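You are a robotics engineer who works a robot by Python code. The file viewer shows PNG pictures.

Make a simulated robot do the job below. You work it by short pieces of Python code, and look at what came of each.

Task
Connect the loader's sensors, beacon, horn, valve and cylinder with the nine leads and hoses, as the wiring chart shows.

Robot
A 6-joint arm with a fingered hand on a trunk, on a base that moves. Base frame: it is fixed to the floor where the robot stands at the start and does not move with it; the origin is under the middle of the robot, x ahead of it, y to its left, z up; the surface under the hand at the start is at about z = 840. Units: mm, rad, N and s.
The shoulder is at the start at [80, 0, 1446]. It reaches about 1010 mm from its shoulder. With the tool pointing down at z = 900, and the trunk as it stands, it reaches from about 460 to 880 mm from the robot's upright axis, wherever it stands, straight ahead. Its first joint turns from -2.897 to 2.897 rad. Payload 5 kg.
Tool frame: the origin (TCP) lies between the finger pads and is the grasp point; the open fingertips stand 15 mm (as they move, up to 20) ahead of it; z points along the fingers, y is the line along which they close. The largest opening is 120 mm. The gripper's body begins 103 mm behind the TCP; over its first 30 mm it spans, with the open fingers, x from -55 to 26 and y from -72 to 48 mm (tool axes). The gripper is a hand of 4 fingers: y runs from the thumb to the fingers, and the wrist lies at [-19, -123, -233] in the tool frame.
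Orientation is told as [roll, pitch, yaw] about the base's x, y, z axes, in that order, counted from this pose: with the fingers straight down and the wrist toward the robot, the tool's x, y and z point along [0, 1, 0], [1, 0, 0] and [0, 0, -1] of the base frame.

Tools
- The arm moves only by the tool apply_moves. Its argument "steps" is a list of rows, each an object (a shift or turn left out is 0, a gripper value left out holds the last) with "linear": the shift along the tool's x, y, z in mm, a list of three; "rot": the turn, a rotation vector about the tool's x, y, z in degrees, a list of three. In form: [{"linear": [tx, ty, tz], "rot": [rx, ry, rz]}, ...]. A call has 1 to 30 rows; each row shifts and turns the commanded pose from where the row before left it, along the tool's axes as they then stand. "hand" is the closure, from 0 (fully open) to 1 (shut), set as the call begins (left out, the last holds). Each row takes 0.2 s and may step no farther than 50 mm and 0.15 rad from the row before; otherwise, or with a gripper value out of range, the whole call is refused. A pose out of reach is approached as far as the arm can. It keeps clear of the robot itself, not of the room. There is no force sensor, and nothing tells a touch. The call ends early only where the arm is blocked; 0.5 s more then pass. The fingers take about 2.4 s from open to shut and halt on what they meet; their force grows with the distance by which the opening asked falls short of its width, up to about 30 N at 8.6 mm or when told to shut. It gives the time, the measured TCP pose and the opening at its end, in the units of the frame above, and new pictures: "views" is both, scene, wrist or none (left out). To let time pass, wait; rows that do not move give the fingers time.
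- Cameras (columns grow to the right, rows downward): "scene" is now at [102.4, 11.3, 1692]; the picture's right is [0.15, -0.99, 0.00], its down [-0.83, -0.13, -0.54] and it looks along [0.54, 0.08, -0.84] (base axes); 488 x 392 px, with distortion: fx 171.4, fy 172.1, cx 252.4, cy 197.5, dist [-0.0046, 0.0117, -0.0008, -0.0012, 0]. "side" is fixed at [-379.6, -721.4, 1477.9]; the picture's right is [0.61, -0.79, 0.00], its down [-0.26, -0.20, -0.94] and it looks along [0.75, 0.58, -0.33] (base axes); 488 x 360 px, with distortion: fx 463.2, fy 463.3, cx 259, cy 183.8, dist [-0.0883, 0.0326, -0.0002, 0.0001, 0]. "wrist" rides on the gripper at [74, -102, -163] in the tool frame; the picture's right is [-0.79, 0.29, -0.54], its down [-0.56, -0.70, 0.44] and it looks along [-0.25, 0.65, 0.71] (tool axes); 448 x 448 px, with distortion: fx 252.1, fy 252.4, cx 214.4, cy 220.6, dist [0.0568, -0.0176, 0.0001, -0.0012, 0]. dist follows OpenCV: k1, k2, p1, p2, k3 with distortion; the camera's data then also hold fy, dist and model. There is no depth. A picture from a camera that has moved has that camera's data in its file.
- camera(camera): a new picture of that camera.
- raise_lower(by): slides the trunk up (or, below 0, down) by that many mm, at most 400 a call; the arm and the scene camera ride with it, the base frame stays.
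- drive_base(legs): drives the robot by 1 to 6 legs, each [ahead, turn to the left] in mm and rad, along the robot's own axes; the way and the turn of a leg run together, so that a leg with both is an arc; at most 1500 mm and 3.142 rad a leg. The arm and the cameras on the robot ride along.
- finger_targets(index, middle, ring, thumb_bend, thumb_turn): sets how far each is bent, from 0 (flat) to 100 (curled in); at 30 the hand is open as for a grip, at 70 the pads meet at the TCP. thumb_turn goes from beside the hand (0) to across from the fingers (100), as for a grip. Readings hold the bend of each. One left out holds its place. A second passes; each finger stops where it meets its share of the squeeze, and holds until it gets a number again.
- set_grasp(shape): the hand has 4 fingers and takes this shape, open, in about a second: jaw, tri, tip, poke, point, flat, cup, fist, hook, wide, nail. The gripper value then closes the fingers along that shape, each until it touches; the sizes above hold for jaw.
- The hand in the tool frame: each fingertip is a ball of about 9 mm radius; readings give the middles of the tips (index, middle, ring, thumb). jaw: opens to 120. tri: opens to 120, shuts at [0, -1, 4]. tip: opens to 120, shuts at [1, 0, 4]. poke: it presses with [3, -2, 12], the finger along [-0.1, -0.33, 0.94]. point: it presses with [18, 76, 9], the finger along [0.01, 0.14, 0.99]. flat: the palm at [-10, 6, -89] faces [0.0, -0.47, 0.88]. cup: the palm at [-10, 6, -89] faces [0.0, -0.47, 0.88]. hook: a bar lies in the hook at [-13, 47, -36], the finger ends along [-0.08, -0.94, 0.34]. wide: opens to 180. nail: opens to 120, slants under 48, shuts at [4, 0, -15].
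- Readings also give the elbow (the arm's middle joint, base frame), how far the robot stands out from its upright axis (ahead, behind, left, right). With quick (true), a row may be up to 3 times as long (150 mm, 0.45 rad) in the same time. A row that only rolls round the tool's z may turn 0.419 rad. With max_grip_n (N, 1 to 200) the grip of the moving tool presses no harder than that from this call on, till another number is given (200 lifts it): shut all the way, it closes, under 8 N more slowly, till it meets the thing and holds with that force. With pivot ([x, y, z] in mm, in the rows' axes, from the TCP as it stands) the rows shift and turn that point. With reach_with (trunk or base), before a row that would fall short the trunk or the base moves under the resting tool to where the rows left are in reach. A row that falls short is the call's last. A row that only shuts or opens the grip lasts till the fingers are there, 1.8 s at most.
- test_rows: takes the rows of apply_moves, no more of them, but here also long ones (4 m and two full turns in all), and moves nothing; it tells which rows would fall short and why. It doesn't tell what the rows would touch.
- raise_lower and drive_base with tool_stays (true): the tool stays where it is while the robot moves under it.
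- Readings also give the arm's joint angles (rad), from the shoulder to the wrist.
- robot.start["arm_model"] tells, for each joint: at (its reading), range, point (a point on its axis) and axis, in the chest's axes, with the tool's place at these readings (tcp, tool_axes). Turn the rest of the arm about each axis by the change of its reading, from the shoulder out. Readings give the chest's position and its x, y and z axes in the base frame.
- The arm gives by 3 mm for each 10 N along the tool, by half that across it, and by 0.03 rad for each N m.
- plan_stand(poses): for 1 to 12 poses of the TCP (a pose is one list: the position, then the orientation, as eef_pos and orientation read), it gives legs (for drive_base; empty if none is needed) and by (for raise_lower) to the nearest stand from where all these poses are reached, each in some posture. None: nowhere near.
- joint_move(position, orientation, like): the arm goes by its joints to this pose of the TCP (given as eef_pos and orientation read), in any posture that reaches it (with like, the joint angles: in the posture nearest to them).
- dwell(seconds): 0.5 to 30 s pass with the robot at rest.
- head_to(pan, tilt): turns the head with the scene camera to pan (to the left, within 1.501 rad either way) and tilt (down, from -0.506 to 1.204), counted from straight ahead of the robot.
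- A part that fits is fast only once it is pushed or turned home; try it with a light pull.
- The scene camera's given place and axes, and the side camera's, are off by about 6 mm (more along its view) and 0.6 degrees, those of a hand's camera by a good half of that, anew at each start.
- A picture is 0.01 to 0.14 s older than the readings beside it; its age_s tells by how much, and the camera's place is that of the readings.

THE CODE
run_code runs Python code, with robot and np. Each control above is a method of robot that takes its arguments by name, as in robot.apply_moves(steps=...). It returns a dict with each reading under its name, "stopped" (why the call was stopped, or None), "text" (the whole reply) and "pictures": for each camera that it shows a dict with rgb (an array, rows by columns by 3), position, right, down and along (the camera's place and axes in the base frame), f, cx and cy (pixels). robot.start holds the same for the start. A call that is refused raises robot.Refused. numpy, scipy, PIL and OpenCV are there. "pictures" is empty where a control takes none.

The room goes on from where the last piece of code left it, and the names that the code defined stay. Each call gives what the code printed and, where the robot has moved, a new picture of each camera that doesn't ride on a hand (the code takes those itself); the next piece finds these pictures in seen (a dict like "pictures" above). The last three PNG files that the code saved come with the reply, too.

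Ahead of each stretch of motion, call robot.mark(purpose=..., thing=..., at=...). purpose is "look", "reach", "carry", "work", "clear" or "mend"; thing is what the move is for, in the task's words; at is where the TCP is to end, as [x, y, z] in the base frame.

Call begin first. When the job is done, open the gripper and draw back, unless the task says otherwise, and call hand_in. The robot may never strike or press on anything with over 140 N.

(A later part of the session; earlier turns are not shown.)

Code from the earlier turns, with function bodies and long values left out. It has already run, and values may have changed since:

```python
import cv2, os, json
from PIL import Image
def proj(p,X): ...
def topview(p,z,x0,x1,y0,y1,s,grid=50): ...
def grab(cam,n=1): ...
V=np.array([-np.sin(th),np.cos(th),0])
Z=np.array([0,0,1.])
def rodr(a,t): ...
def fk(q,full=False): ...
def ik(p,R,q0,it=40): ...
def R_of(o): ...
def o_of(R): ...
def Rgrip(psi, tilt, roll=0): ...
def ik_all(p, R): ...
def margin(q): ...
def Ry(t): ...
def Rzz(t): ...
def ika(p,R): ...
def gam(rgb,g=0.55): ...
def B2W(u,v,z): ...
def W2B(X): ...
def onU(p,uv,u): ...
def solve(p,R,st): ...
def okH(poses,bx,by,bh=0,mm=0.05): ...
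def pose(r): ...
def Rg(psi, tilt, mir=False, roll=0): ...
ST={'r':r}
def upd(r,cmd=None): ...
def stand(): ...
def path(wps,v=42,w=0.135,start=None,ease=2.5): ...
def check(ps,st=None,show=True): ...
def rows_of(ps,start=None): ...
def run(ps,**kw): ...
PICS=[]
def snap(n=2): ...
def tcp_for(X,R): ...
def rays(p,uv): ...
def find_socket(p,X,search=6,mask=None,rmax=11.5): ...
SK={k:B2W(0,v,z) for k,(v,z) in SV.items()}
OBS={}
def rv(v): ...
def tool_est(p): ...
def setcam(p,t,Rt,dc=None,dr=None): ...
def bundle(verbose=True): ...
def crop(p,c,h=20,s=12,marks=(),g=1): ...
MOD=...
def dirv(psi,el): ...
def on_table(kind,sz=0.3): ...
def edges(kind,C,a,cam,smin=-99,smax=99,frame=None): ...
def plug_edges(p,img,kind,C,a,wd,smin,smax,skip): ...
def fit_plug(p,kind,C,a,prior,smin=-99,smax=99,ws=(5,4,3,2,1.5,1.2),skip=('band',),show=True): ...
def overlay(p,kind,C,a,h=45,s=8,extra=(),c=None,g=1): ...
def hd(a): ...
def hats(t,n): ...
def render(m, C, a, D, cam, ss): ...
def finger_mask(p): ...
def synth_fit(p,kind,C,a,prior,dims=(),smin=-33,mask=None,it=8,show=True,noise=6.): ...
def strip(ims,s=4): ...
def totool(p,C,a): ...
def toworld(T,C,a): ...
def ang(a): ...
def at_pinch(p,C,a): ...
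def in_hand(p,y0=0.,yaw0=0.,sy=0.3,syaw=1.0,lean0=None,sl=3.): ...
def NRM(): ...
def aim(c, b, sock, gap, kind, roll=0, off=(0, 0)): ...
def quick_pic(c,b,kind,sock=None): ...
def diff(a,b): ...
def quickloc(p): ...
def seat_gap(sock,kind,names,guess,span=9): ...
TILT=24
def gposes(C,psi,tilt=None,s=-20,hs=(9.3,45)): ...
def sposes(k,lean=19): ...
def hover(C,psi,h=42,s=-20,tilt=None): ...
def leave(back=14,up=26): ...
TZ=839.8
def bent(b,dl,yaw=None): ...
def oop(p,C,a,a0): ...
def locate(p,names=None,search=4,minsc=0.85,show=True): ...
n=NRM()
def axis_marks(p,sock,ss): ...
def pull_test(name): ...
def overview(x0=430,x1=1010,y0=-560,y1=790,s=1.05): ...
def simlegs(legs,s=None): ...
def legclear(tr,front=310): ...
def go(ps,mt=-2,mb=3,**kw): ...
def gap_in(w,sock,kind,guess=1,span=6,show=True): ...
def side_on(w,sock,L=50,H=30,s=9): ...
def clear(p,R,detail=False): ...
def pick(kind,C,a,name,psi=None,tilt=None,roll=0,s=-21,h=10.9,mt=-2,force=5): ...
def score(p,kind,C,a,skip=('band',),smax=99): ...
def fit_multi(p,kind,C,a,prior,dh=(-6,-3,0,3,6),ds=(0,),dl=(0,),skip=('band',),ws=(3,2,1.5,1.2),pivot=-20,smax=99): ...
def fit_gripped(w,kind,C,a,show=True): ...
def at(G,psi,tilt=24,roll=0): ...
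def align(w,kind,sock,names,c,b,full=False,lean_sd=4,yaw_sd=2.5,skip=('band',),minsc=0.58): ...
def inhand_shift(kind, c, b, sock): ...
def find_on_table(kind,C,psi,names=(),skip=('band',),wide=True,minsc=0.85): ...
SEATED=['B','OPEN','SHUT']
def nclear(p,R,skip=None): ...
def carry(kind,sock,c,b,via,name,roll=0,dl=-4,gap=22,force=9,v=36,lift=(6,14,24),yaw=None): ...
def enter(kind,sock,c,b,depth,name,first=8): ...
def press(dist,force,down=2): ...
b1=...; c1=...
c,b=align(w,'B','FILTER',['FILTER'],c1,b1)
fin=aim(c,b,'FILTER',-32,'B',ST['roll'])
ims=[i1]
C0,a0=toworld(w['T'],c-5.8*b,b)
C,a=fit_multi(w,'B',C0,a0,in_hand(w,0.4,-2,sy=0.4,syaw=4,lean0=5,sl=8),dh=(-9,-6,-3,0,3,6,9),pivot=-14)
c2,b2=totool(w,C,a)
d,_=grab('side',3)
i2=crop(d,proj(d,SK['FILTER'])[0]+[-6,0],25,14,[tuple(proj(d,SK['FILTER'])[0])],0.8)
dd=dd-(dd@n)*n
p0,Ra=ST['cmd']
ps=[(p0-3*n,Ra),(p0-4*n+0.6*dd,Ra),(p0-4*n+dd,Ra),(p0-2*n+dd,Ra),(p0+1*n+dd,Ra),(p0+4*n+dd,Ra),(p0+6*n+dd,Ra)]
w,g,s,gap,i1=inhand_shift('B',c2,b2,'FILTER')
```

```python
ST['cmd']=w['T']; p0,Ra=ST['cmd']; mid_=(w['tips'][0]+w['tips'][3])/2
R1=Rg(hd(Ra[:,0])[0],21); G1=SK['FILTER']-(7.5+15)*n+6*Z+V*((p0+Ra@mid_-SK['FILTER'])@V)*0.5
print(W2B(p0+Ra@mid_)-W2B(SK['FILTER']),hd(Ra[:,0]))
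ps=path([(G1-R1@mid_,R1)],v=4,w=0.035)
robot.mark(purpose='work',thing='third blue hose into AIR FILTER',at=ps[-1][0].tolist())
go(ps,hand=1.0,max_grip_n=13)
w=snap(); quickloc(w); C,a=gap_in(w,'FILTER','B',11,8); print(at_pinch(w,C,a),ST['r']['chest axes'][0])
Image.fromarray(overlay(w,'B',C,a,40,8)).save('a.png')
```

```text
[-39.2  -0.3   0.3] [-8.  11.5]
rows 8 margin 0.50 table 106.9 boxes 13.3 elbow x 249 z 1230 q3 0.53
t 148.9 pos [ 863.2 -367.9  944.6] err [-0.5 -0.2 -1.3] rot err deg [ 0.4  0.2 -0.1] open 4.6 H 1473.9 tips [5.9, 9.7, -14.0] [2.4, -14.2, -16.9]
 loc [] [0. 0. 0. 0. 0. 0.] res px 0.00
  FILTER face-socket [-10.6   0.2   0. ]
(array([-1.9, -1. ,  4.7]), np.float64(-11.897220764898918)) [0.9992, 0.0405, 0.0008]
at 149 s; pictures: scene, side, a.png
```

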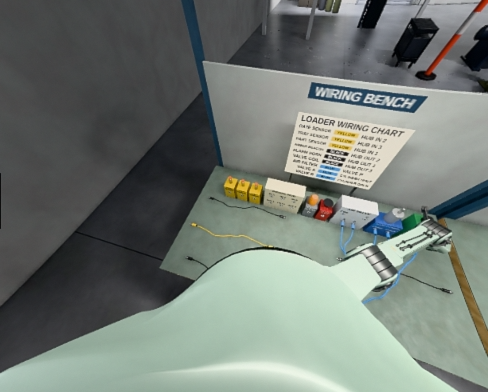

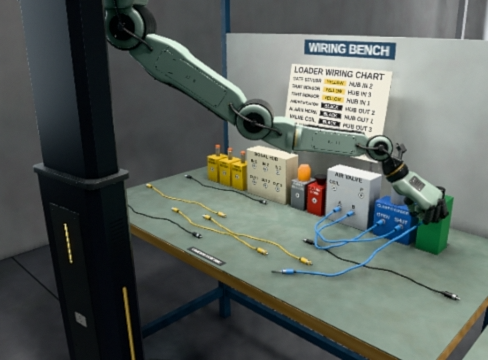

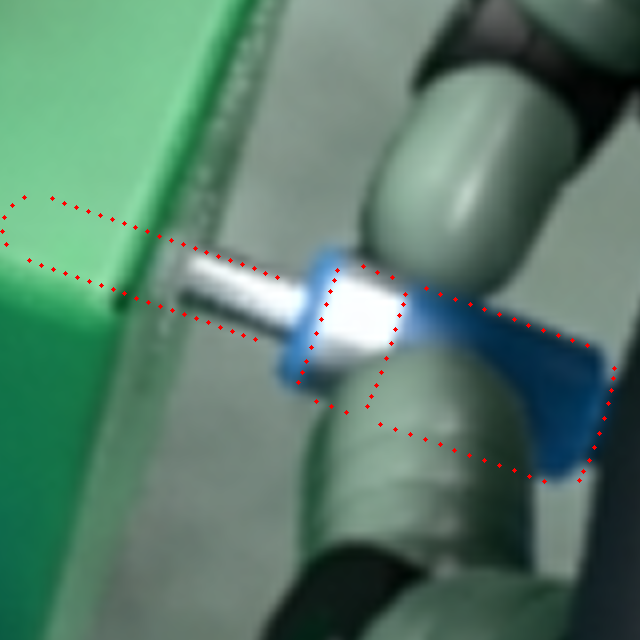

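```python
ST['cmd']=w['T']; p0,Ra=ST['cmd']
Rn=Rg(-5.5,27); G=SK['FILTER']-(10.6+21.5)*n
ps=[(p0-1.5*n,Ra)]*2+path([(tcp_for(G,Rn),Rn)],v=6,w=0.05,start=(p0-1.5*n,Ra)); check([(ps[-1][0]+23*n,Rn)])
robot.mark(purpose='mend',thing='third blue hose in AIR FILTER, better grip',at=ps[-1][0].tolist())
go(ps,hand=0.83,max_grip_n=5)
run([ST['cmd']],hand=1.0,max_grip_n=28)
w=snap(); quickloc(w); C,a=gap_in(w,'FILTER','B',11,6); print(at_pinch(w,C,a)); i1=overlay(w,'B',C,a,36,7); c,b=totool(w,C,a); gap=-(C-SK['FILTER'])@n
if gap<14 and ST['r']['opening']<10:
    robot.mark(purpose='work',thing='press the hose home in AIR FILTER',at=(ST['cmd'][0]+gap*n).tolist())
    press(gap+12.5,28,down=0); w,g,s,gap,i2=inhand_shift('B',c,b,'FILTER'); i1=np.hstack([i1,i2])
Image.fromarray(i1).save('a.png')
```

```text
rows 1 margin 0.56 table 105.7 boxes -0.1 elbow x 243 z 1227 q3 0.60
rows 7 margin 0.59 table 105.7 boxes 15.3 elbow x 226 z 1203 q3 0.63
t 151.3 pos [ 859.3 -364.1  940.3] err [3.2 0.9 0.4] rot err deg [-0.1  0.1  0.2] open 22.1 H 1473.6 tips [3.1, 19.9, -14.2] [2.5, -20.9, -17.1]
t 153.2 pos [ 856.4 -366.7  937.9] err [ 0.3 -1.7 -2. ] rot err deg [ 0.2  0.  -0.4] open 8.9 H 1473.4 tips [16.5, 15.4, -12.9] [6.0, -12.2, -18.2]
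 loc [] [0. 0. 0. 0. 0. 0.] res px 0.00
  FILTER face-socket [-10.6  -3.4  -0. ]
(array([-0.4, -0.8,  0.8]), np.float64(-14.172622449497837))
rows 9 margin 0.59 table 105.7 boxes -0.2 elbow x 226 z 1201 q3 0.63
t 155.5 pos [ 875.  -366.   940.2] err [-4.1  1.2  0.3] rot err deg [ 0.  -0.2  0. ] open 10.8 H 1473.6 tips [4.9, 14.0, -15.8] [1.9, -11.5, -19.2]
 loc [] [0. 0. 0. 0. 0. 0.] res px 0.00
 slid 8.0 (support 9) face-socket [-0.  -1.   3.2] chest 0.0021
at 155 s; pictures: scene, side, a.png
```

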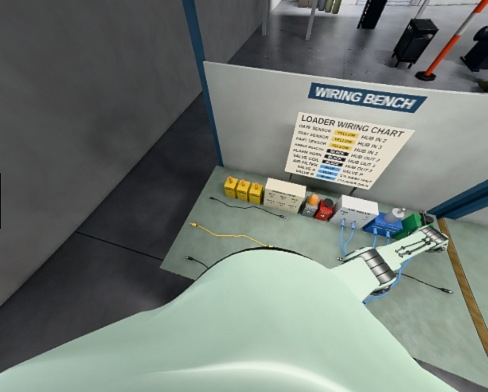

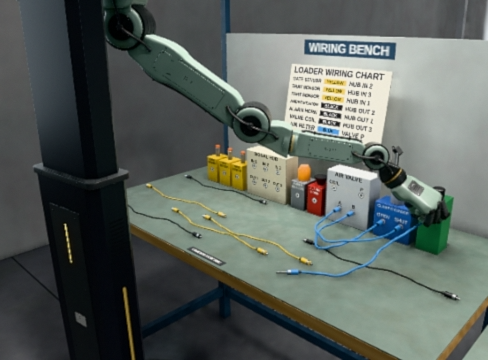

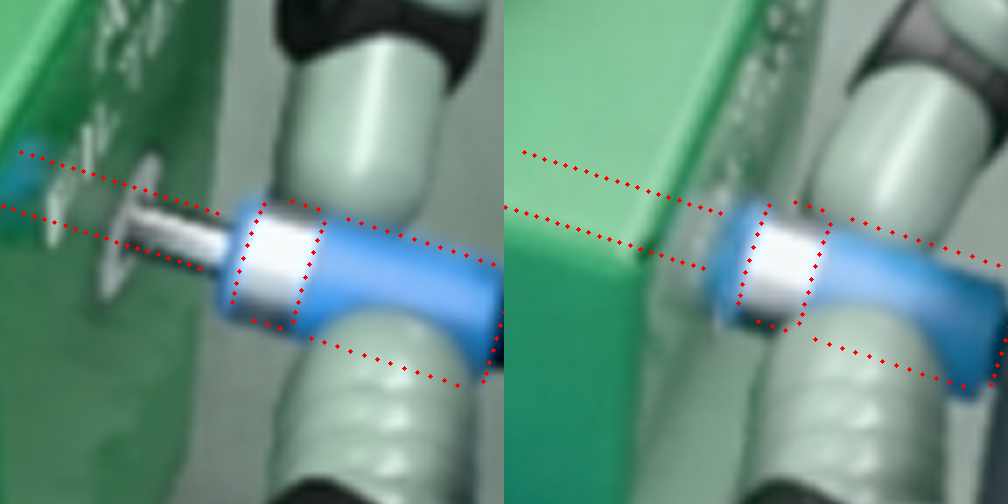

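```python
r=pull_test('the hose in AIR FILTER')
w=snap(); quickloc(w); gap_in(w,'FILTER','B'); gap_in(w,'SHUT','B')
Image.fromarray(np.hstack([side_on(w,'FILTER'),side_on(w,'SHUT')])).save('b.png')
d,_=grab('side',3); Image.fromarray(topview(d,846,430,840,-450,250,1.7,50)).save('a.png')
```

```text
t 156.9 pos [ 874.3 -366.2  942. ] err [4.9 0.1 2.1] rot err deg [-0.1  0.1  0.3] open 10.1 H 1474.7 tips [5.4, 15.2, -15.2] [5.4, -13.8, -17.3]
 chest -0.0003
 loc [] [0. 0. 0. 0. 0. 0.] res px 0.00
  FILTER face-socket [ 0.4 -1.6  0. ]
  SHUT face-socket [ 0.2 -1.1  0.1]
at 157 s; pictures: scene, side, b.png, a.png
```

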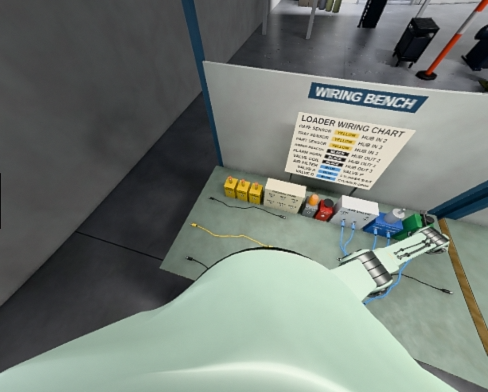

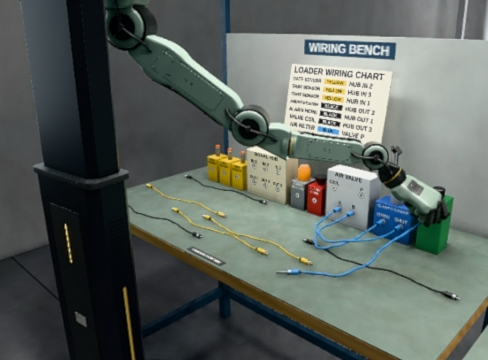

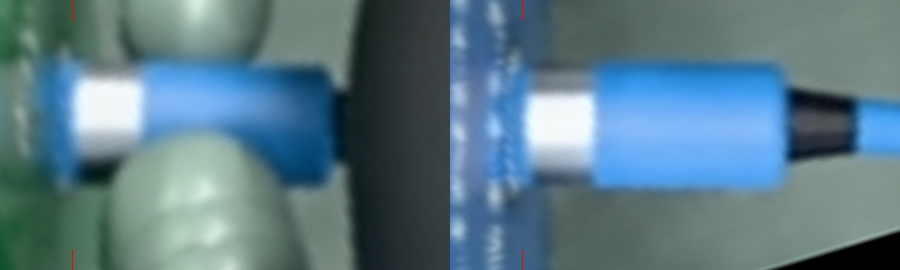

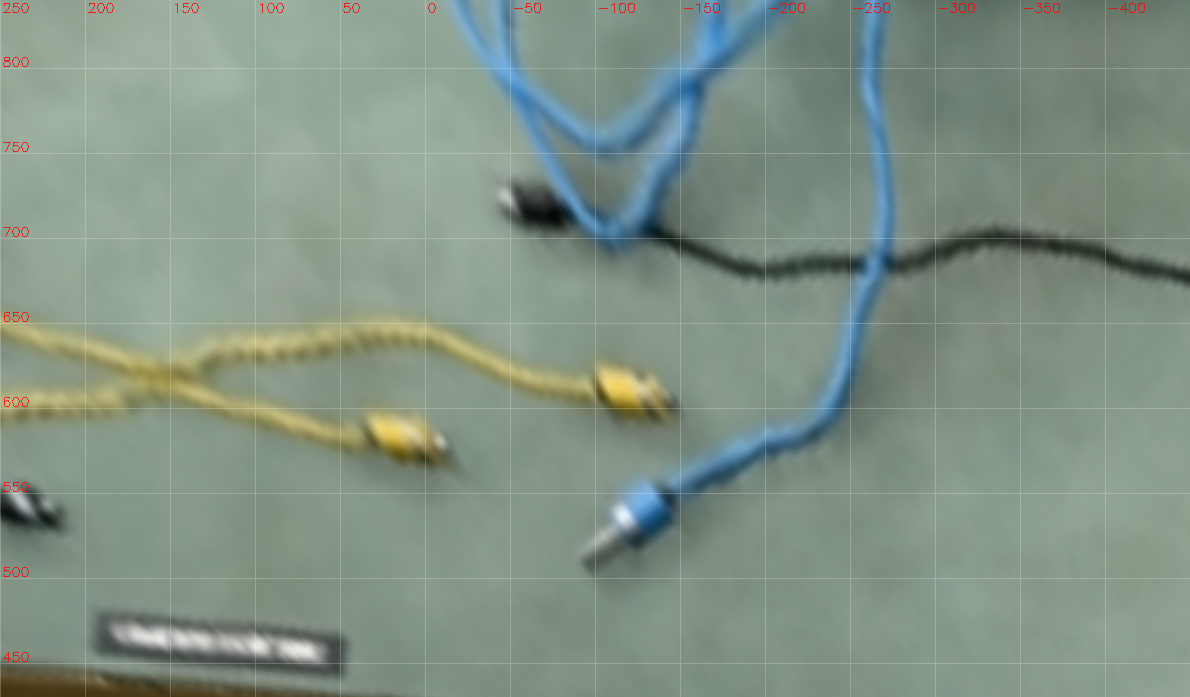

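```python
SEATED.append('FILTER')
bx,by,bh,H=stand()
for d in (0,-80,-140,-200,-260):
    s=(bx+d,by+d*bh,bh)
    print(d,'B3l',[okH(gposes((533,-112),ps_,hs=(11,40)),*s,0.03) for ps_ in (135,127)],{k:okH(sposes(k,14),*s,0.03) for k in ('P','HORN','OUT1','COIL','PART','TRAY','GATE')},{k:okH(gposes(xy,85,hs=(11,40)),*s,0.03) for k,xy in dict(K1l=(948,698),K2l=(588,695),K3l=(729,-50),Y1l=(766,745),Y2l=(654,465),Y3l=(676,331)).items()})
```

```text
0 B3l [None, None] {'P': (1320, 1560), 'HORN': (1360, 1560), 'OUT1': (1400, 1560), 'COIL': (1340, 1560), 'PART': (1440, 1560), 'TRAY': (1460, 1560), 'GATE': (1460, 1520)} {'K1l': (1340, 1560), 'K2l': (1360, 1560), 'K3l': (1320, 1560), 'Y1l': (1360, 1560), 'Y2l': None, 'Y3l': None}
-80 B3l [None, (1440, 1440)] {'P': (1300, 1560), 'HORN': (1340, 1560), 'OUT1': (1360, 1560), 'COIL': (1300, 1560), 'PART': (1400, 1540), 'TRAY': (1400, 1480), 'GATE': (1380, 1400)} {'K1l': (1300, 1540), 'K2l': (1360, 1560), 'K3l': (1300, 1540), 'Y1l': (1360, 1560), 'Y2l': None, 'Y3l': None}
-140 B3l [None, None] {'P': (1300, 1540), 'HORN': (1300, 1560), 'OUT1': (1320, 1520), 'COIL': (1300, 1560), 'PART': (1340, 1460), 'TRAY': (1340, 1380), 'GATE': None} {'K1l': (1300, 1480), 'K2l': (1360, 1560), 'K3l': (1300, 1500), 'Y1l': (1340, 1560), 'Y2l': None, 'Y3l': None}
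-200 B3l [None, None] {'P': (1300, 1440), 'HORN': (1300, 1480), 'OUT1': (1300, 1420), 'COIL': (1300, 1520), 'PART': (1300, 1320), 'TRAY': None, 'GATE': None} {'K1l': (1300, 1400), 'K2l': (1360, 1560), 'K3l': (1300, 1460), 'Y1l': (1320, 1560), 'Y2l': (1360, 1560), 'Y3l': (1360, 1560)}
-260 B3l [None, None] {'P': None, 'HORN': (1300, 1360), 'OUT1': None, 'COIL': (1300, 1380), 'PART': None, 'TRAY': None, 'GATE': None} {'K1l': None, 'K2l': (1360, 1560), 'K3l': (1300, 1400), 'Y1l': (1300, 1520), 'Y2l': (1360, 1560), 'Y3l': (1360, 1560)}
at 157 s; pictures: none, as the robot has not moved
```

```python
d_,_=grab('side',3)
C,a=fit_multi(d_,'B',np.array([529,-114,846.3]),dirv(np.radians(135),0),lambda C,a:np.r_[(C[2]-846.3)/0.1,a[2]/0.003],ws=(1.5,1.2,1.2),dh=(0,)); print(C,hd(a))
for tl in (24,20,16):
  for ps_ in (135,128):
    best=[]
    for d in range(-200,1,20):
        for H_ in range(1360,1561,15):
            s=(bx+d,by+d*bh,bh,H_); m=1
            for g in gposes((533,-112),ps_,tl,hs=(11,36)):
                q,mm,el=solve(*g,s); m=min(m,mm,(q[3]-0.35) if q is not None else -1)
            best.append((round(float(m),2),d,H_))
    print(tl,ps_,sorted(best)[::-1][:6])
```

```text
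bias b0 -0.10(9) body+1 -0.30(12) body-1 0.10(12) pin+1 -0.20(20) pin-1 -0.25(20) rear 0.00(10) tip 0.20(5) rms 0.31
[ 525.7 -117.3  846.3] [137.8   0. ]
24 135 [(-0.01, -60, 1435), (-0.01, -120, 1405), (-0.02, -140, 1390), (-0.02, -160, 1375), (-0.02, -180, 1360), (-0.03, 0, 1450)]
24 128 [(0.06, -120, 1420), (0.04, -80, 1435), (0.04, -140, 1405), (0.04, -160, 1390), (0.03, -40, 1450), (0.03, -180, 1375)]
20 135 [(0.06, -80, 1450), (0.06, -140, 1420), (0.05, -40, 1465), (0.05, -120, 1435), (0.05, -160, 1405), (0.05, -180, 1390)]
20 128 [(0.11, -160, 1420), (0.11, -180, 1405), (0.1, -100, 1450), (0.1, -140, 1435), (0.1, -200, 1390), (0.09, -60, 1465)]
16 135 [(0.12, -100, 1465), (0.12, -180, 1420), (0.12, -200, 1405), (0.11, -60, 1480), (0.1, 0, 1495), (0.1, -120, 1450)]
16 128 [(0.17, -120, 1465), (0.17, -200, 1420), (0.16, -80, 1480), (0.16, -180, 1435), (0.15, -140, 1450), (0.14, -100, 1465)]
at 157 s; pictures: none, as the robot has not moved
```

```python
ST['cmd']=pose(ST['r'])
hv=hover((531,-114),130,38,tilt=20); sh=np.array([120*np.cos(bh),120*np.sin(bh),34]); hv0=(hv[0]+sh,hv[1])
ps=[ST['cmd']]*2+path([leave(14,28),at([790,-310,1010.],25,22),at([690,-190,975.],85,20),hv0],v=45)
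robot.mark(purpose='clear',thing='hose in AIR FILTER, on to its other plug',at=hv0[0].tolist())
r=go(ps,hand=0.79,max_grip_n=5)
robot.mark(purpose='reach',thing='third blue hose, left plug',at=hv[0].tolist())
upd(robot.drive_base(legs=[[-120,0]])); r=upd(robot.raise_lower(by=-34)); print(r['t'],r['eef_pos'],stand())
w,C,a=find_on_table('B',(531,-114),137,skip=('band','pin','tip'))
```

```text
rows 23 margin 0.06 table 71.6 boxes 4.6 elbow x 131 z 1159 q3 0.65
t 162.8 pos [ 646.5 -130.4  903.8] err [ 0.6  2.3 -1.5] rot err deg [-0.2  0.  -0.3] open 25.2 H 1474.6 tips [3.7, 21.5, -14.5] [3.4, -22.8, -16.9]
165.2 [525.0, -135.1, 869.7] (215.9, 313.6, np.float64(0.042212922824994094), 1441.5)
 loc [] [0. 0. 0. 0. 0. 0.] res px 0.00
  bias b0 0.10(10) b1 0.10(10) body+1 0.50(5) body-1 0.10(12) rear 0.20(10) rms 0.26
 plug [ 531.4 -112.6  846.3] [129.1  -0. ]
at 165 s; pictures: scene, side, a.png
```

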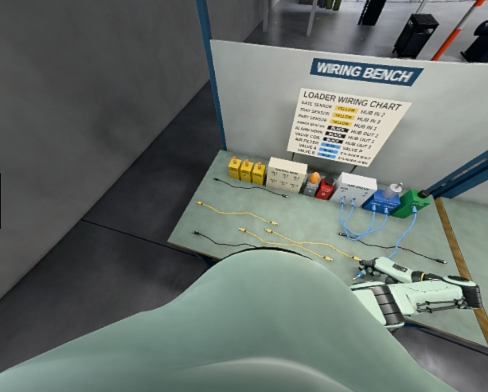

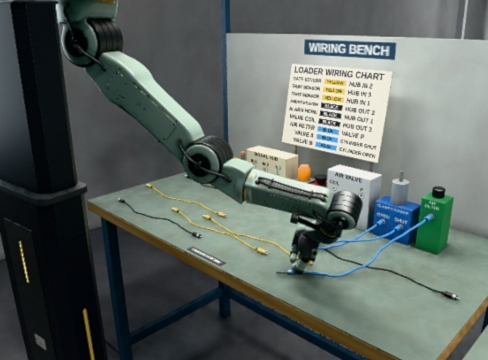

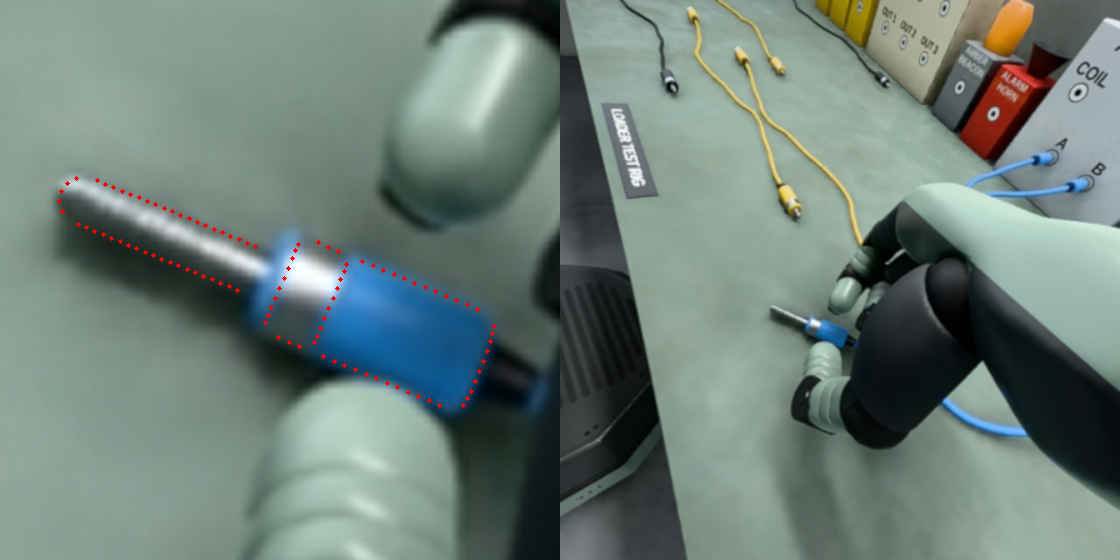

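```python
def pick(kind,C,a,name,psi=None,tilt=None,roll=0,s=-21,h=10.8,mt=-2,force=5):
    Rn=Rg(hd(a)[0] if psi is None else psi,TILT if tilt is None else tilt,False,roll); G=np.r_[C[:2],TZ+h]+s*a
    ps=path([(tcp_for(G+[0,0,15],Rn),Rn),(tcp_for(G,Rn),Rn)],v=16)
    robot.mark(purpose='reach',thing=name,at=ps[-1][0].tolist())
    go(ps,mt=mt); r=run([ST['cmd']],hand=1.0,max_grip_n=force)
    if r['opening']>2*MOD[kind]['r']-2.5: r=run([(ST['cmd'][0]+0.5*Z,Rn)]*2)
    w=snap(); quickloc(w); c,b=fit_gripped(w,kind,C,a); ST['cmd']=w['T']
    Image.fromarray(overlay(w,kind,*toworld(w['T'],c,b),42,6,c=(200,258))).save('g.png')
    return w,c,b
w,c,b=pick('B',C,a,'third blue hose, left plug',tilt=20.5,h=10.6)
w,c1,b1=carry('B','P',c,b,[at([600,-90,925.],95,20),at([720,-90,975.],40,17)],'third blue hose to VALVE P',dl=-7,v=40,force=13,gap=24)
c,b=align(w,'B','P',['P','COIL','FILTER'],c1,b1)
```

```text
rows 5 margin -1.00 table 0.9 boxes 269.2 elbow x 0 z 0 q3 0.00
[[  0.1   0.1   0.2   0.2  -1. ]
 [ 33.   26.   14.2   5.3   0.9]
 [282.5 273.6 269.2 269.2 269.2]]
Traceback (most recent call last):
  File "code84", line 11, in <module>
    w,c,b=pick('B',C,a,'third blue hose, left plug',tilt=20.5,h=10.6)
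          ~~~~^^^^^^^^^^^^^^^^^^^^^^^^^^^^^^^^^^^^^^^^^^^^^^^^^^^^^^^
  File "code84", line 6, in pick
    go(ps,mt=mt); r=run([ST['cmd']],hand=1.0,max_grip_n=force)
    ~~^^^^^^^^^^
  File "code55", line 6, in go
    print(o[:,:3].round(2).T); raise Exception('path not run')
                               ^^^^^^^^^^^^^^^^^^^^^^^^^^^^^^^
Exception: path not run
at 165 s; pictures: none, as the robot has not moved
```

```python
for tl in (20.5,19):
  for ps_ in (129,127,125):
    R_=Rg(ps_,tl); q,m,el=solve(tcp_for(np.r_[C[:2],TZ+10.6]-21*a,R_),R_,stand()); print(tl,ps_,round(m,2),None if q is None else round(q[3],2))
print(ST['r']['joint angles'],solve(*ST['cmd'],stand())[0].round(3).tolist())
```

```text
20.5 129 -1 None
20.5 127 0.25 0.43
20.5 125 0.24 0.48
19 129 0.23 0.49
19 127 0.22 0.53
19 125 0.22 0.58
[1.297, 0.747, 0.0, 0.682, 0.511, -1.941, -1.77] [1.297, 0.752, 0.0, 0.671, 0.511, -1.936, -1.774]
at 165 s; pictures: none, as the robot has not moved
```

```python
w,c,b=pick('B',C,a,'third blue hose, left plug',psi=126.5,tilt=20,h=10.6)
w,c1,b1=carry('B','P',c,b,[at([600,-90,925.],95,20),at([720,-90,975.],40,17)],'third blue hose to VALVE P',dl=-7,v=40,force=13,gap=24)
c,b=align(w,'B','P',['P','COIL','FILTER'],c1,b1)
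```

```text
rows 5 margin 0.08 table 0.9 boxes 270.8 elbow x 165 z 1169 q3 0.48
t 166.6 pos [ 545.9 -125.8  835.1] err [1.6 1.  0.5] rot err deg [ 0.  0. -0.] open 25.2 H 1441.5 tips [3.7, 21.5, -14.5] [3.4, -22.8, -16.9]
t 168.8 pos [ 543.2 -127.6  835. ] err [-1.1 -0.8  0.4] rot err deg [ 0.  0. -0.] open 7.3 H 1441.5 tips [6.1, 10.4, -14.0] [2.4, -17.0, -17.0]
 loc [] [0. 0. 0. 0. 0. 0.] res px 0.00
  bias b0 -0.05(10) b1 0.00(10) body+1 1.00(1) body-1 0.10(12) pin-1 0.10(12) rear 0.10(7) tip 0.40(5) rms 0.28
 gripped [ 528.5 -115.6  847.7] [133.   0.] tool [21.7 -4.6 -5.9] [20.  -6.5] (array([-1. ,  0.9,  2.9]), np.float64(-19.685061568106587))
 neighbours on the way (62.8, 'B', 4) seated (52.5, 'B', 4) (np.float64(112.88152209002601), np.float64(8.362499104286123)) 0.67
rows 23 margin 0.08 table 7.1 boxes 62.4 elbow x 143 z 1058 q3 0.53
t 173.8 pos [ 833.7 -129.6  945.1] err [ 1.4  2.1 -1.3] rot err deg [-0.4  0.1 -0.2] open 5.1 H 1441.5 tips [5.1, 10.3, -13.9] [2.6, -16.2, -15.6]
53 {'P': (0.7, [-1.2, 0.8]), 'COIL': (0.69, [-2.2, 1.0])}
 loc ['P', 'COIL'] [-0.7 -0.5  0.6 -0.1 -0.2  0.8] res px 0.05
  bias b0 0.05(10) b1 -0.05(10) body+1 0.10(1) body-1 0.10(7) pin+1 0.00(20) pin-1 0.00(15) rear 0.40(5) tip -0.10(5) rms 0.20
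 plug [-6.7 -2.5] tool [22.1 -4.5 -5.9] [15.5 -5.4] (array([-0.9,  0.4,  3.5]), np.float64(-20.006459713839227)) tip-socket [-23.8   1.7  -5.4]
at 174 s; pictures: scene, side, g.png, w.png, a.png
```

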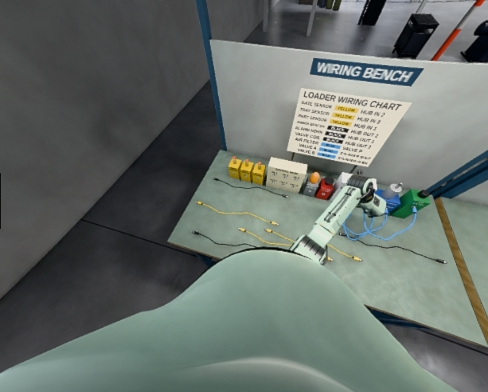

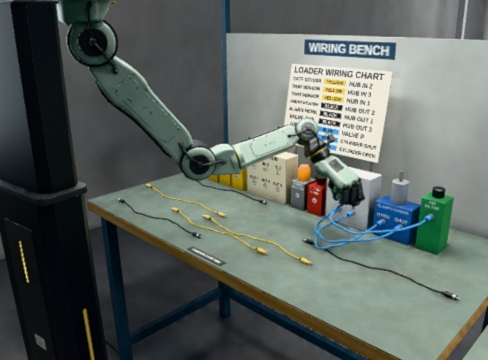

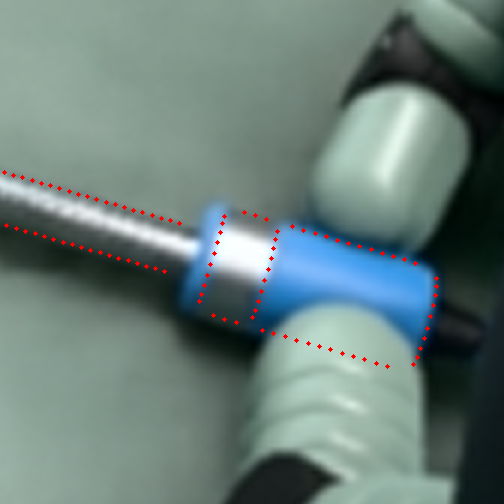

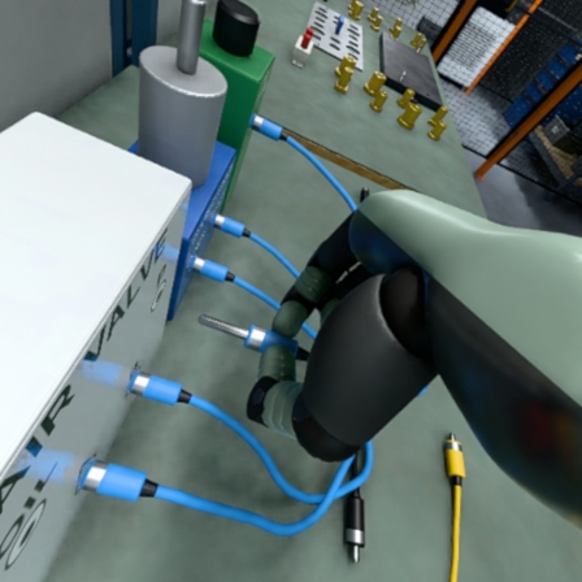

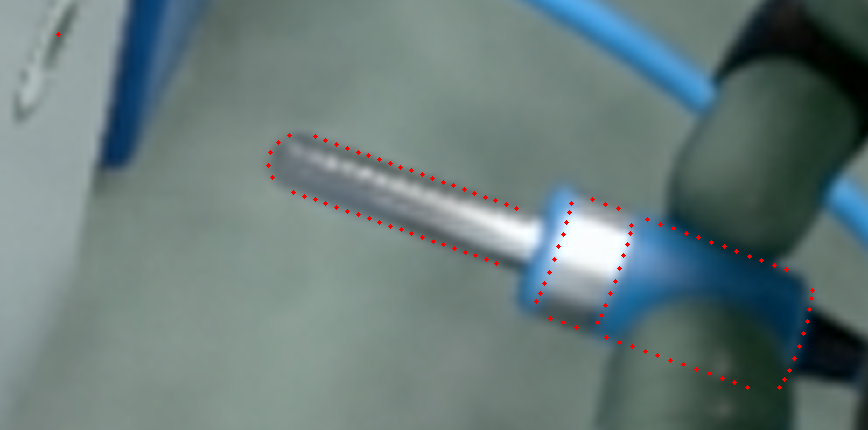

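```python
def aim_t(c,b,sock,gap,kind,frac=0.):
    # turn only a share of the way, and put the tip on the axis
    Ra=ST['cmd'][1]; a=Ra@b; n=NRM(); ax=np.cross(a,n); R=rv(ax*frac)@Ra
    return SK[sock]-gap*n-R@(c+MOD[kind]['Lp']*b),R
def enter(kind,sock,c,b,depth,name,first=8,frac=0.):
    ps=path([aim_t(c,b,sock,first,kind,frac),aim_t(c,b,sock,-depth,kind,frac)],v=8)
    robot.mark(purpose='work',thing=name,at=aim_t(c,b,sock,-MOD[kind]['Lp'],kind,frac)[0].tolist())
    go(ps); return inhand_shift(kind,c,b,sock)
def press(dist,force,down=2,side=0,step=3.2):
    p0,Ra=ST['cmd']; n=NRM(); ks=list(np.arange(2,dist-1,step))+[dist-0.5,dist]
    return go([(p0+k*n+min(1,k/10)*(side*V-down*Z),Ra) for k in ks],hand=1.0,max_grip_n=force,mb=-6)
fin=aim_t(c,b,'P',-30,'B'); print(clear(*fin,True),solve(*fin,stand())[0][3])
w,g,s,gap,i1=enter('B','P',c,b,7,'third blue hose into VALVE P',first=9); ims=[i1]
if g<2 and s>8:
    press(gap+12.5,25,down=3.5,side=-1); w,g,s,gap,i2=inhand_shift('B',c,b,'P'); ims.append(cv2.resize(w['rgb'],(504,504)))
Image.fromarray(np.hstack(ims)).save('a.png')
```

```text
[(5, 8.5, [-20.0, -378.0, 138.0]), (6, 9.8, [-23.0, -361.0, 164.0]), (4, 10.0, [-19.0, -402.0, 126.0])] 1.0470690808707146
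rows 7 margin 0.60 table 112.3 boxes 31.5 elbow x 283 z 1115 q3 1.17
t 175.7 pos [ 863.2 -134.5  952.3] err [ 0.2 -0.6  2.2] rot err deg [-0.1  0.   0.3] open 5.1 H 1441.5 tips [5.1, 10.3, -13.9] [2.6, -16.2, -15.6]
 loc [] [0. 0. 0. 0. 0. 0.] res px 0.00
 slid 0.2 (support 11) face-socket [-23.3   0.2   2.8] chest 0.0
rows 13 margin 0.63 table 113.0 boxes -4.3 elbow x 307 z 1136 q3 0.96
t 178.5 pos [ 892.1 -137.8  948.1] err [-6.4  0.6  1.5] rot err deg [ 0.3  0.1 -0.1] open 4.3 H 1441.4 tips [5.3, 8.5, -15.5] [-2.5, -15.6, -16.7]
 loc [] [0. 0. 0. 0. 0. 0.] res px 0.00
 slid 12.8 (support 0) face-socket [-6.9 -0.9 -0.6] chest 0.0016
at 178 s; pictures: scene, side, a.png
```

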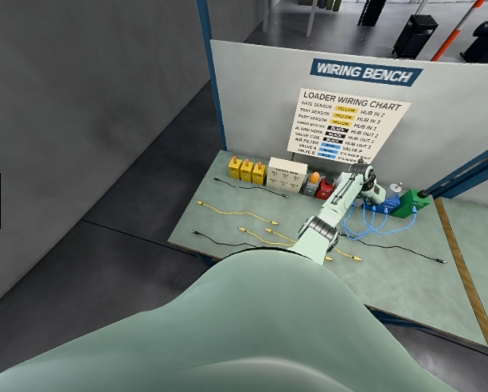

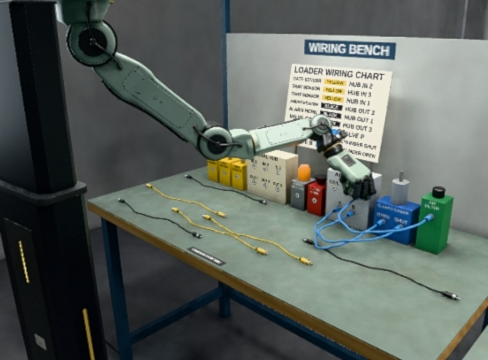

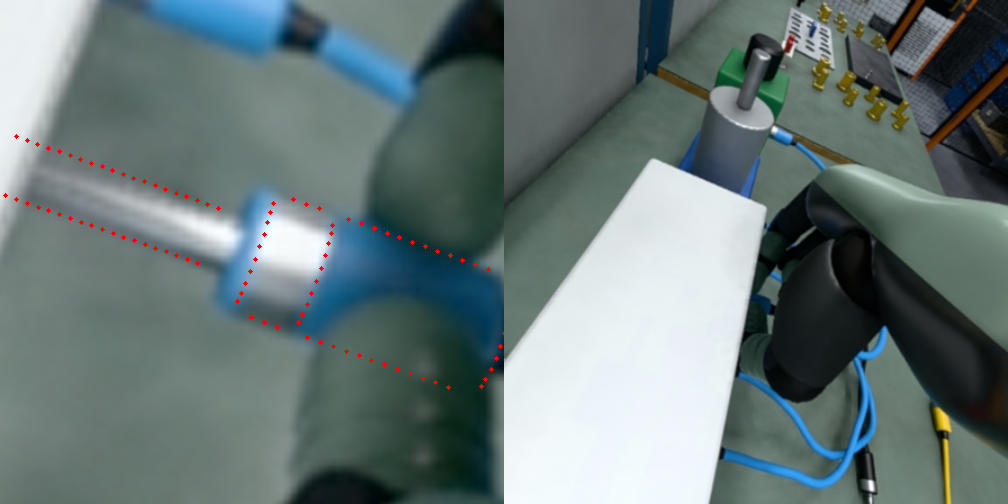

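```python
ims=[overlay(w,'B',SK['P']-0.6*n,n,20,12,c=proj(w,SK['P']-28*n)[0],g=0.5)]
print(W2B(w['T'][0]+w['T'][1]@((w['tips'][0]+w['tips'][3])/2))-W2B(SK['P']))
Image.fromarray(np.hstack(ims)).save('a.png')
```

```text
[-16.6   0.6   4.2]
at 178 s; pictures: a.png
```

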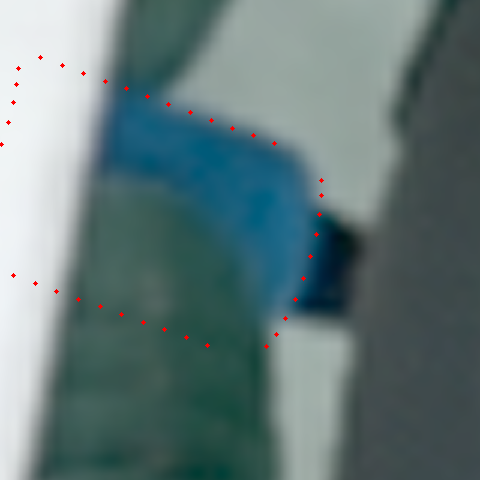

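```python
p0,Ra=ST['cmd']; r=run([(p0+k*n,Ra) for k in (1.5,2.6,3)]); print(r['chest axes'][0])
r=pull_test('the hose in VALVE P'); SEATED.append('P')
ST['cmd']=pose(ST['r'])
mid=at([815,-85,1010.],5,20)
ps=[ST['cmd']]*2+path([leave(14,26),mid],v=40)
robot.mark(purpose='clear',thing='hose in VALVE P',at=mid[0].tolist())
r=go(ps,hand=0.8,max_grip_n=5,mb=0)
w=snap(); locate(w,['COIL','HORN'],minsc=0.6); quickloc(w)
for k in ('P','A','B','FILTER'): gap_in(w,k,'B')
Image.fromarray(np.hstack([side_on(w,'P'),side_on(w,'B')])).save('b.png')
Image.fromarray(overview()).save('a.png')
```

```text
t 179.1 pos [ 892.5 -137.8  948.2] err [-9.   0.8  1.6] rot err deg [ 0.3  0.1 -0.1] open 4.3 H 1442.8 tips [5.3, 8.5, -15.5] [-2.5, -15.6, -16.7]
[0.9991, 0.0419, 0.0022]
t 180.6 pos [ 889.4 -137.1  948.6] err [2.4 0.2 2. ] rot err deg [0.4 0.1 0.3] open 5.8 H 1441.9 tips [6.3, 10.2, -13.9] [2.5, -16.1, -16.7]
 chest -0.0003
rows 8 margin 0.59 table 115.0 boxes 5.1 elbow x 228 z 1078 q3 1.03
t 183.5 pos [816.  -85.  992.6] err [-1.   0.8 -1.6] rot err deg [-0.1 -0.1  0. ] open 24.1 H 1441.9 tips [3.9, 21.3, -13.7] [2.2, -21.5, -15.5]
56 {'COIL': (0.9, [-0.9, -0.9])}
 loc ['COIL'] [-0.8  0.1 -0.4 -0.1  0.2  0.2] res px 0.02
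  P face-socket [-0.9  0.8  0. ]
  A face-socket [-0.9  0.2  0. ]
  B face-socket [-0.8  0.4  0. ]
  FILTER face-socket [-0.1 -0.3  0. ]
at 183 s; pictures: scene, side, b.png, a.png
```

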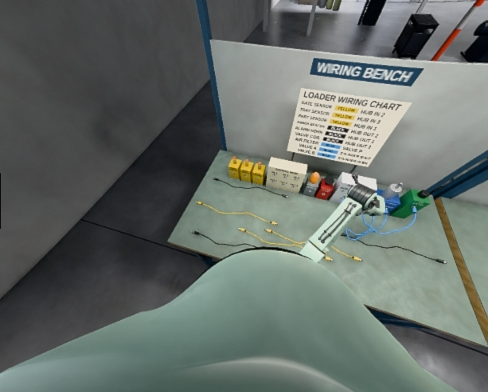

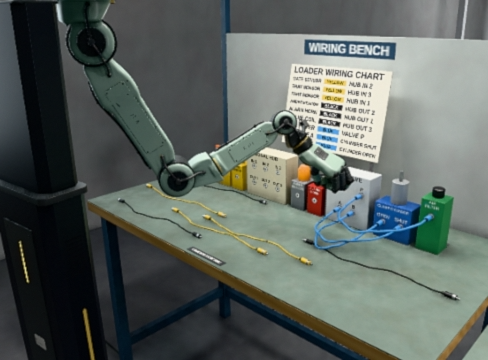

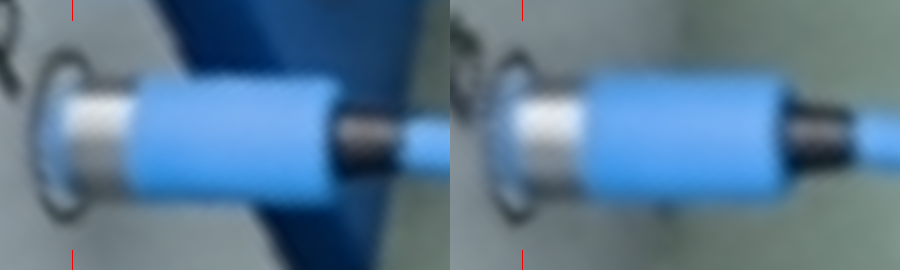

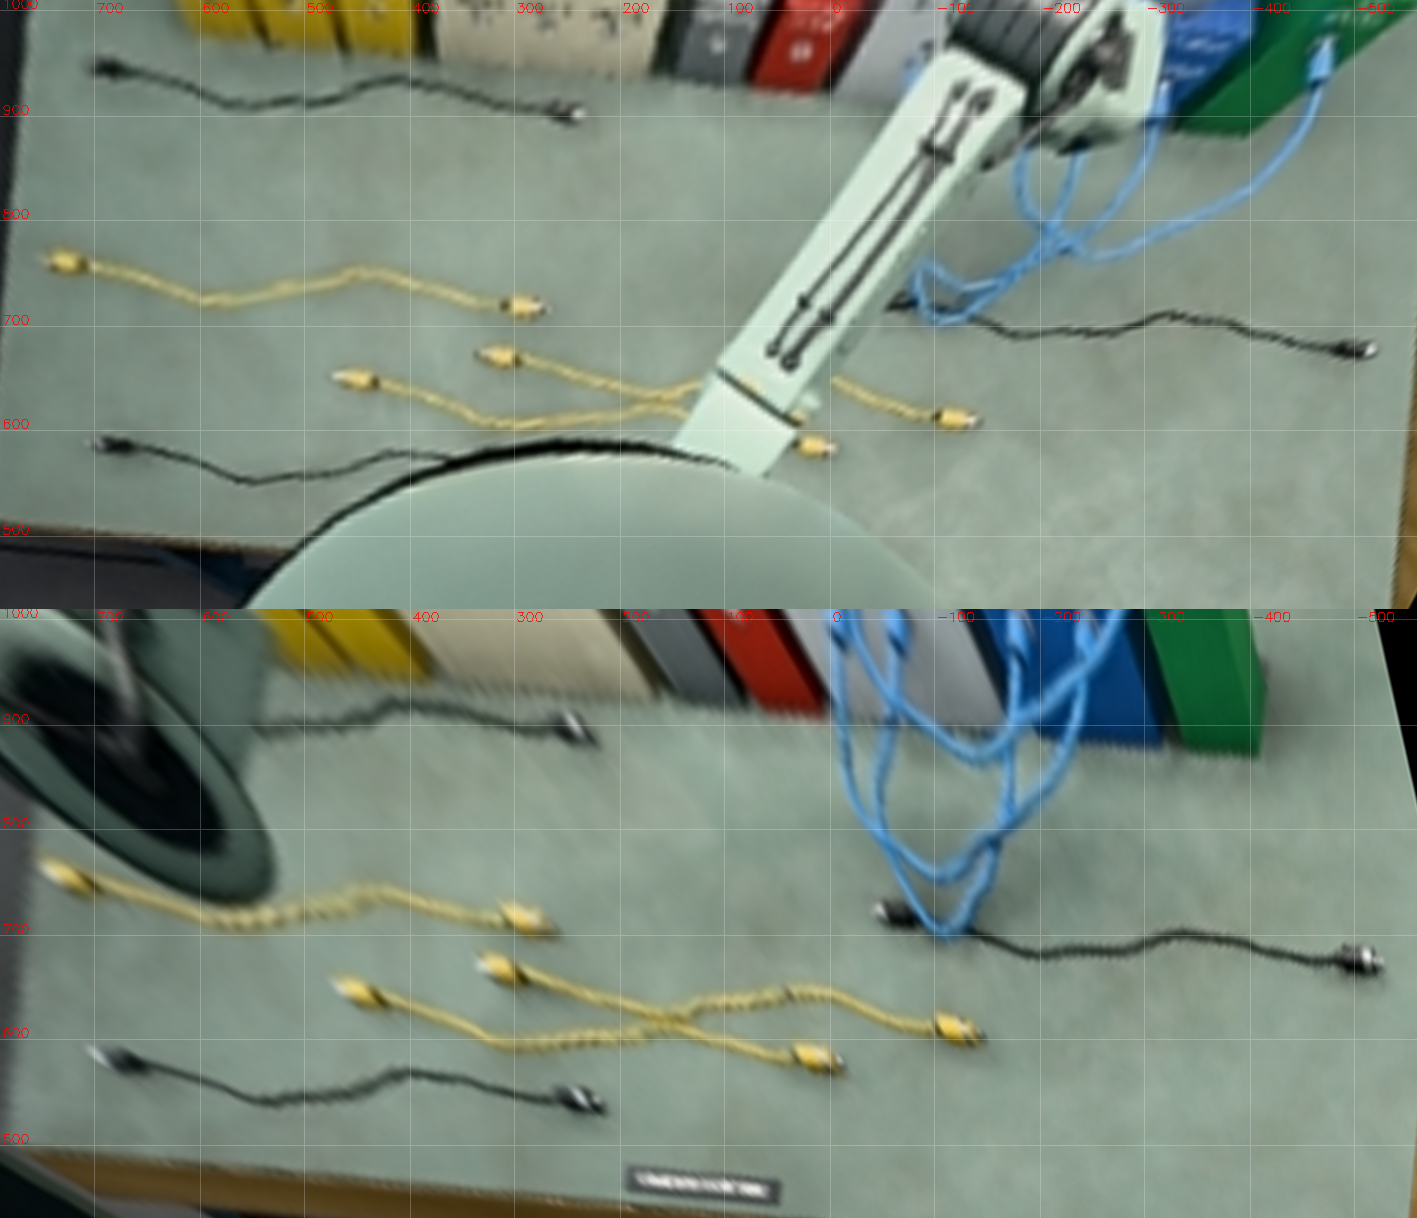

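```python
ST['cmd']=w['T']
p=PICS[12]; print('K3l model from the close picture')
MOD['K'].update(r=6.0,L=29.4,rp=1.9,Lp=9.5,band=(-8.45,-1.6))
C,a=fit_multi(p,'K',np.array([728,-48,845.8]),V,lambda C,a:np.r_[(C[2]-845.8)/0.1,a[2]/0.003],ds=(-4,0,4),dl=(-3,0,3),dh=(0,),pivot=-12); print(C,hd(a)); K3L=(C,a)
i1=overlay(p,'K',C,a,45,7,c=proj(p,C-12*a)[0],g=0.7)
p=PICS[28]; MOD['Y'].update(r=6.5,L=29.4,rp=1.9,Lp=9.5,band=(-8.45,-1.6))
p=PICS[35]
C,a=fit_multi(p,'Y',np.array([589,3,846.3]),-V,lambda C,a:np.r_[(C[2]-846.3)/0.1,a[2]/0.003],ds=(-4,0,4),dl=(-3,0,3),dh=(0,),pivot=-12); print(C,hd(a))
i2=overlay(p,'Y',C,a,45,7,c=proj(p,C-12*a)[0],g=0.7)
Image.fromarray(np.hstack([i1,i2])).save('a.png')
for ps_,tl,ro in [(85,24,0),(85,20,0),(78,24,0),(78,20,0),(80,22,-3)]:
    R_=Rg(ps_,tl,False,ro); g=(tcp_for([946,677,850.5],R_),R_); print(ps_,tl,ro,clear(*g,True)[:2],round(solve(*g,stand())[1],2))
```

```text
K3l model from the close picture
  bias b0 -0.30(10) b1 -0.55(10) body+1 0.00(8) pin+1 0.15(4) tip -0.70(5) rms 0.48
[724.  -49.9 845.8] [84.9 -0. ]
numpy/_core/fromnumeric.py:3860: RuntimeWarning: Mean of empty slice.
  return _methods._mean(a, axis=axis, dtype=dtype,
numpy/_core/_methods.py:144: RuntimeWarning: invalid value encountered in scalar divide
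  ret = ret.dtype.type(ret / rcount)
  bias  rms nan
[589.4   7.  846.3] [-95.2   0. ]
85 24 0 [(11, -12.7, [-2.0, 318.0, 63.0]), (8, 12.8, [-10.0, 350.0, 15.0])] 0.86
85 20 0 [(11, -12.6, [-2.0, 322.0, 69.0]), (8, 13.2, [-10.0, 350.0, 18.0])] 0.85
78 24 0 [(11, -3.1, [-12.0, 315.0, 63.0]), (8, 13.1, [-15.0, 347.0, 15.0])] 0.88
78 20 0 [(11, -3.5, [-11.0, 318.0, 69.0]), (8, 13.4, [-15.0, 347.0, 18.0])] 0.85
80 22 -3 [(11, -3.1, [-12.0, 318.0, 68.0]), (8, 13.1, [-14.0, 348.0, 18.0])] 0.88
at 183 s; pictures: a.png
```

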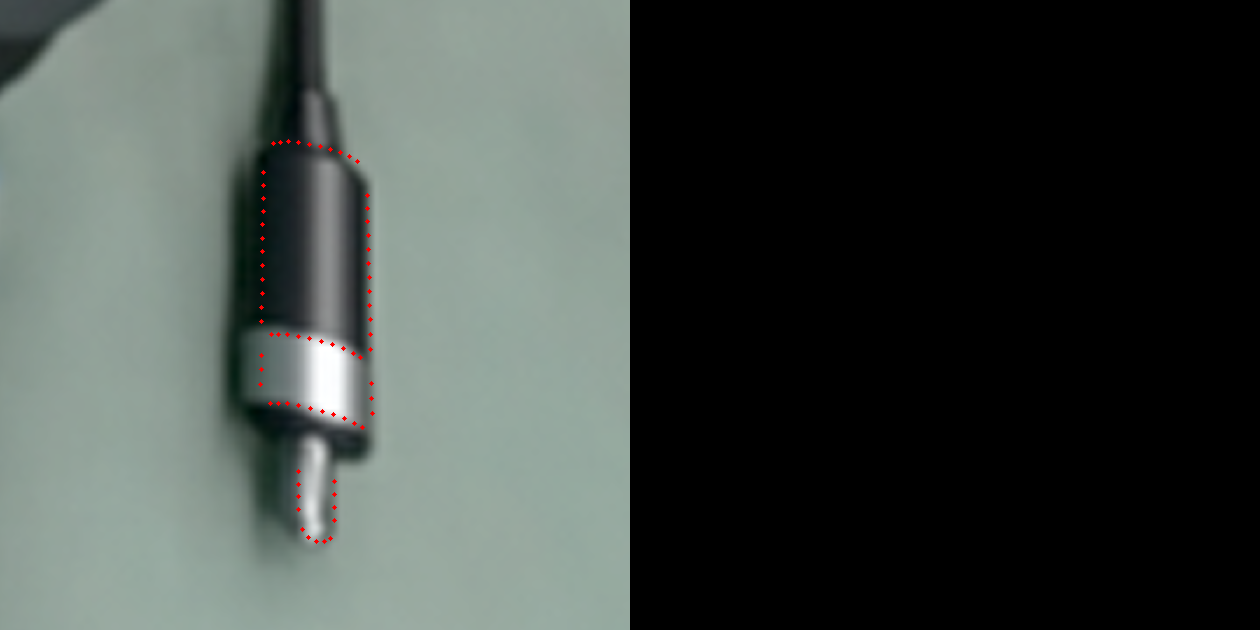

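```python
MOD['K'].update(r=6.7,band=(-8.7,-1.4),rp=2.0,Lp=9.7); MOD['Y'].update(r=6.7,rp=2.0,Lp=9.7)
for ps_,tl,ro in [(75,24,-3),(74,24,-4),(72,24,-3)]:
    R_=Rg(ps_,tl,False,ro); g=(tcp_for([946,679,850.5],R_),R_); print(ps_,tl,ro,clear(*g,True)[:2],round(solve(*g,stand())[1],2))
hv=hover((943,698),74,36)
ps=path([at([800,200,1020.],35,22),at([860,560,960.],66,24),hv],v=47)
robot.mark(purpose='reach',thing='first black lead, left plug',at=[946,677,850])
r=go(ps)
w,C,a=find_on_table('K',(947,698),85,skip=('band','pin','tip'))
```

```text
75 24 -3 [(11, 4.1, [-19.0, 316.0, 65.0]), (8, 15.7, [-18.0, 347.0, 16.0])] 0.88
74 24 -4 [(11, 6.5, [-21.0, 316.0, 66.0]), (8, 16.2, [-19.0, 347.0, 17.0])] 0.88
72 24 -3 [(11, 8.4, [-23.0, 315.0, 65.0]), (8, 16.9, [-21.0, 346.0, 16.0])] 0.87
rows 20 margin 0.39 table 35.6 boxes 29.7 elbow x 133 z 1037 q3 1.14
t 188.0 pos [923.3 687.9 870.8] err [2.  0.5 1.3] rot err deg [-0.2  0.2  0.2] open 24.1 H 1441.9 tips [3.9, 21.3, -13.7] [2.2, -21.5, -15.5]
 loc [] [0. 0. 0. 0. 0. 0.] res px 0.00
  bias b0 -0.05(10) b1 0.00(10) body+1 1.10(1) body-1 0.10(12) rear -0.80(3) rms 0.32
 plug [943.5 704.8 846.3] [84.7  0. ]
at 188 s; pictures: scene, side, a.png
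```

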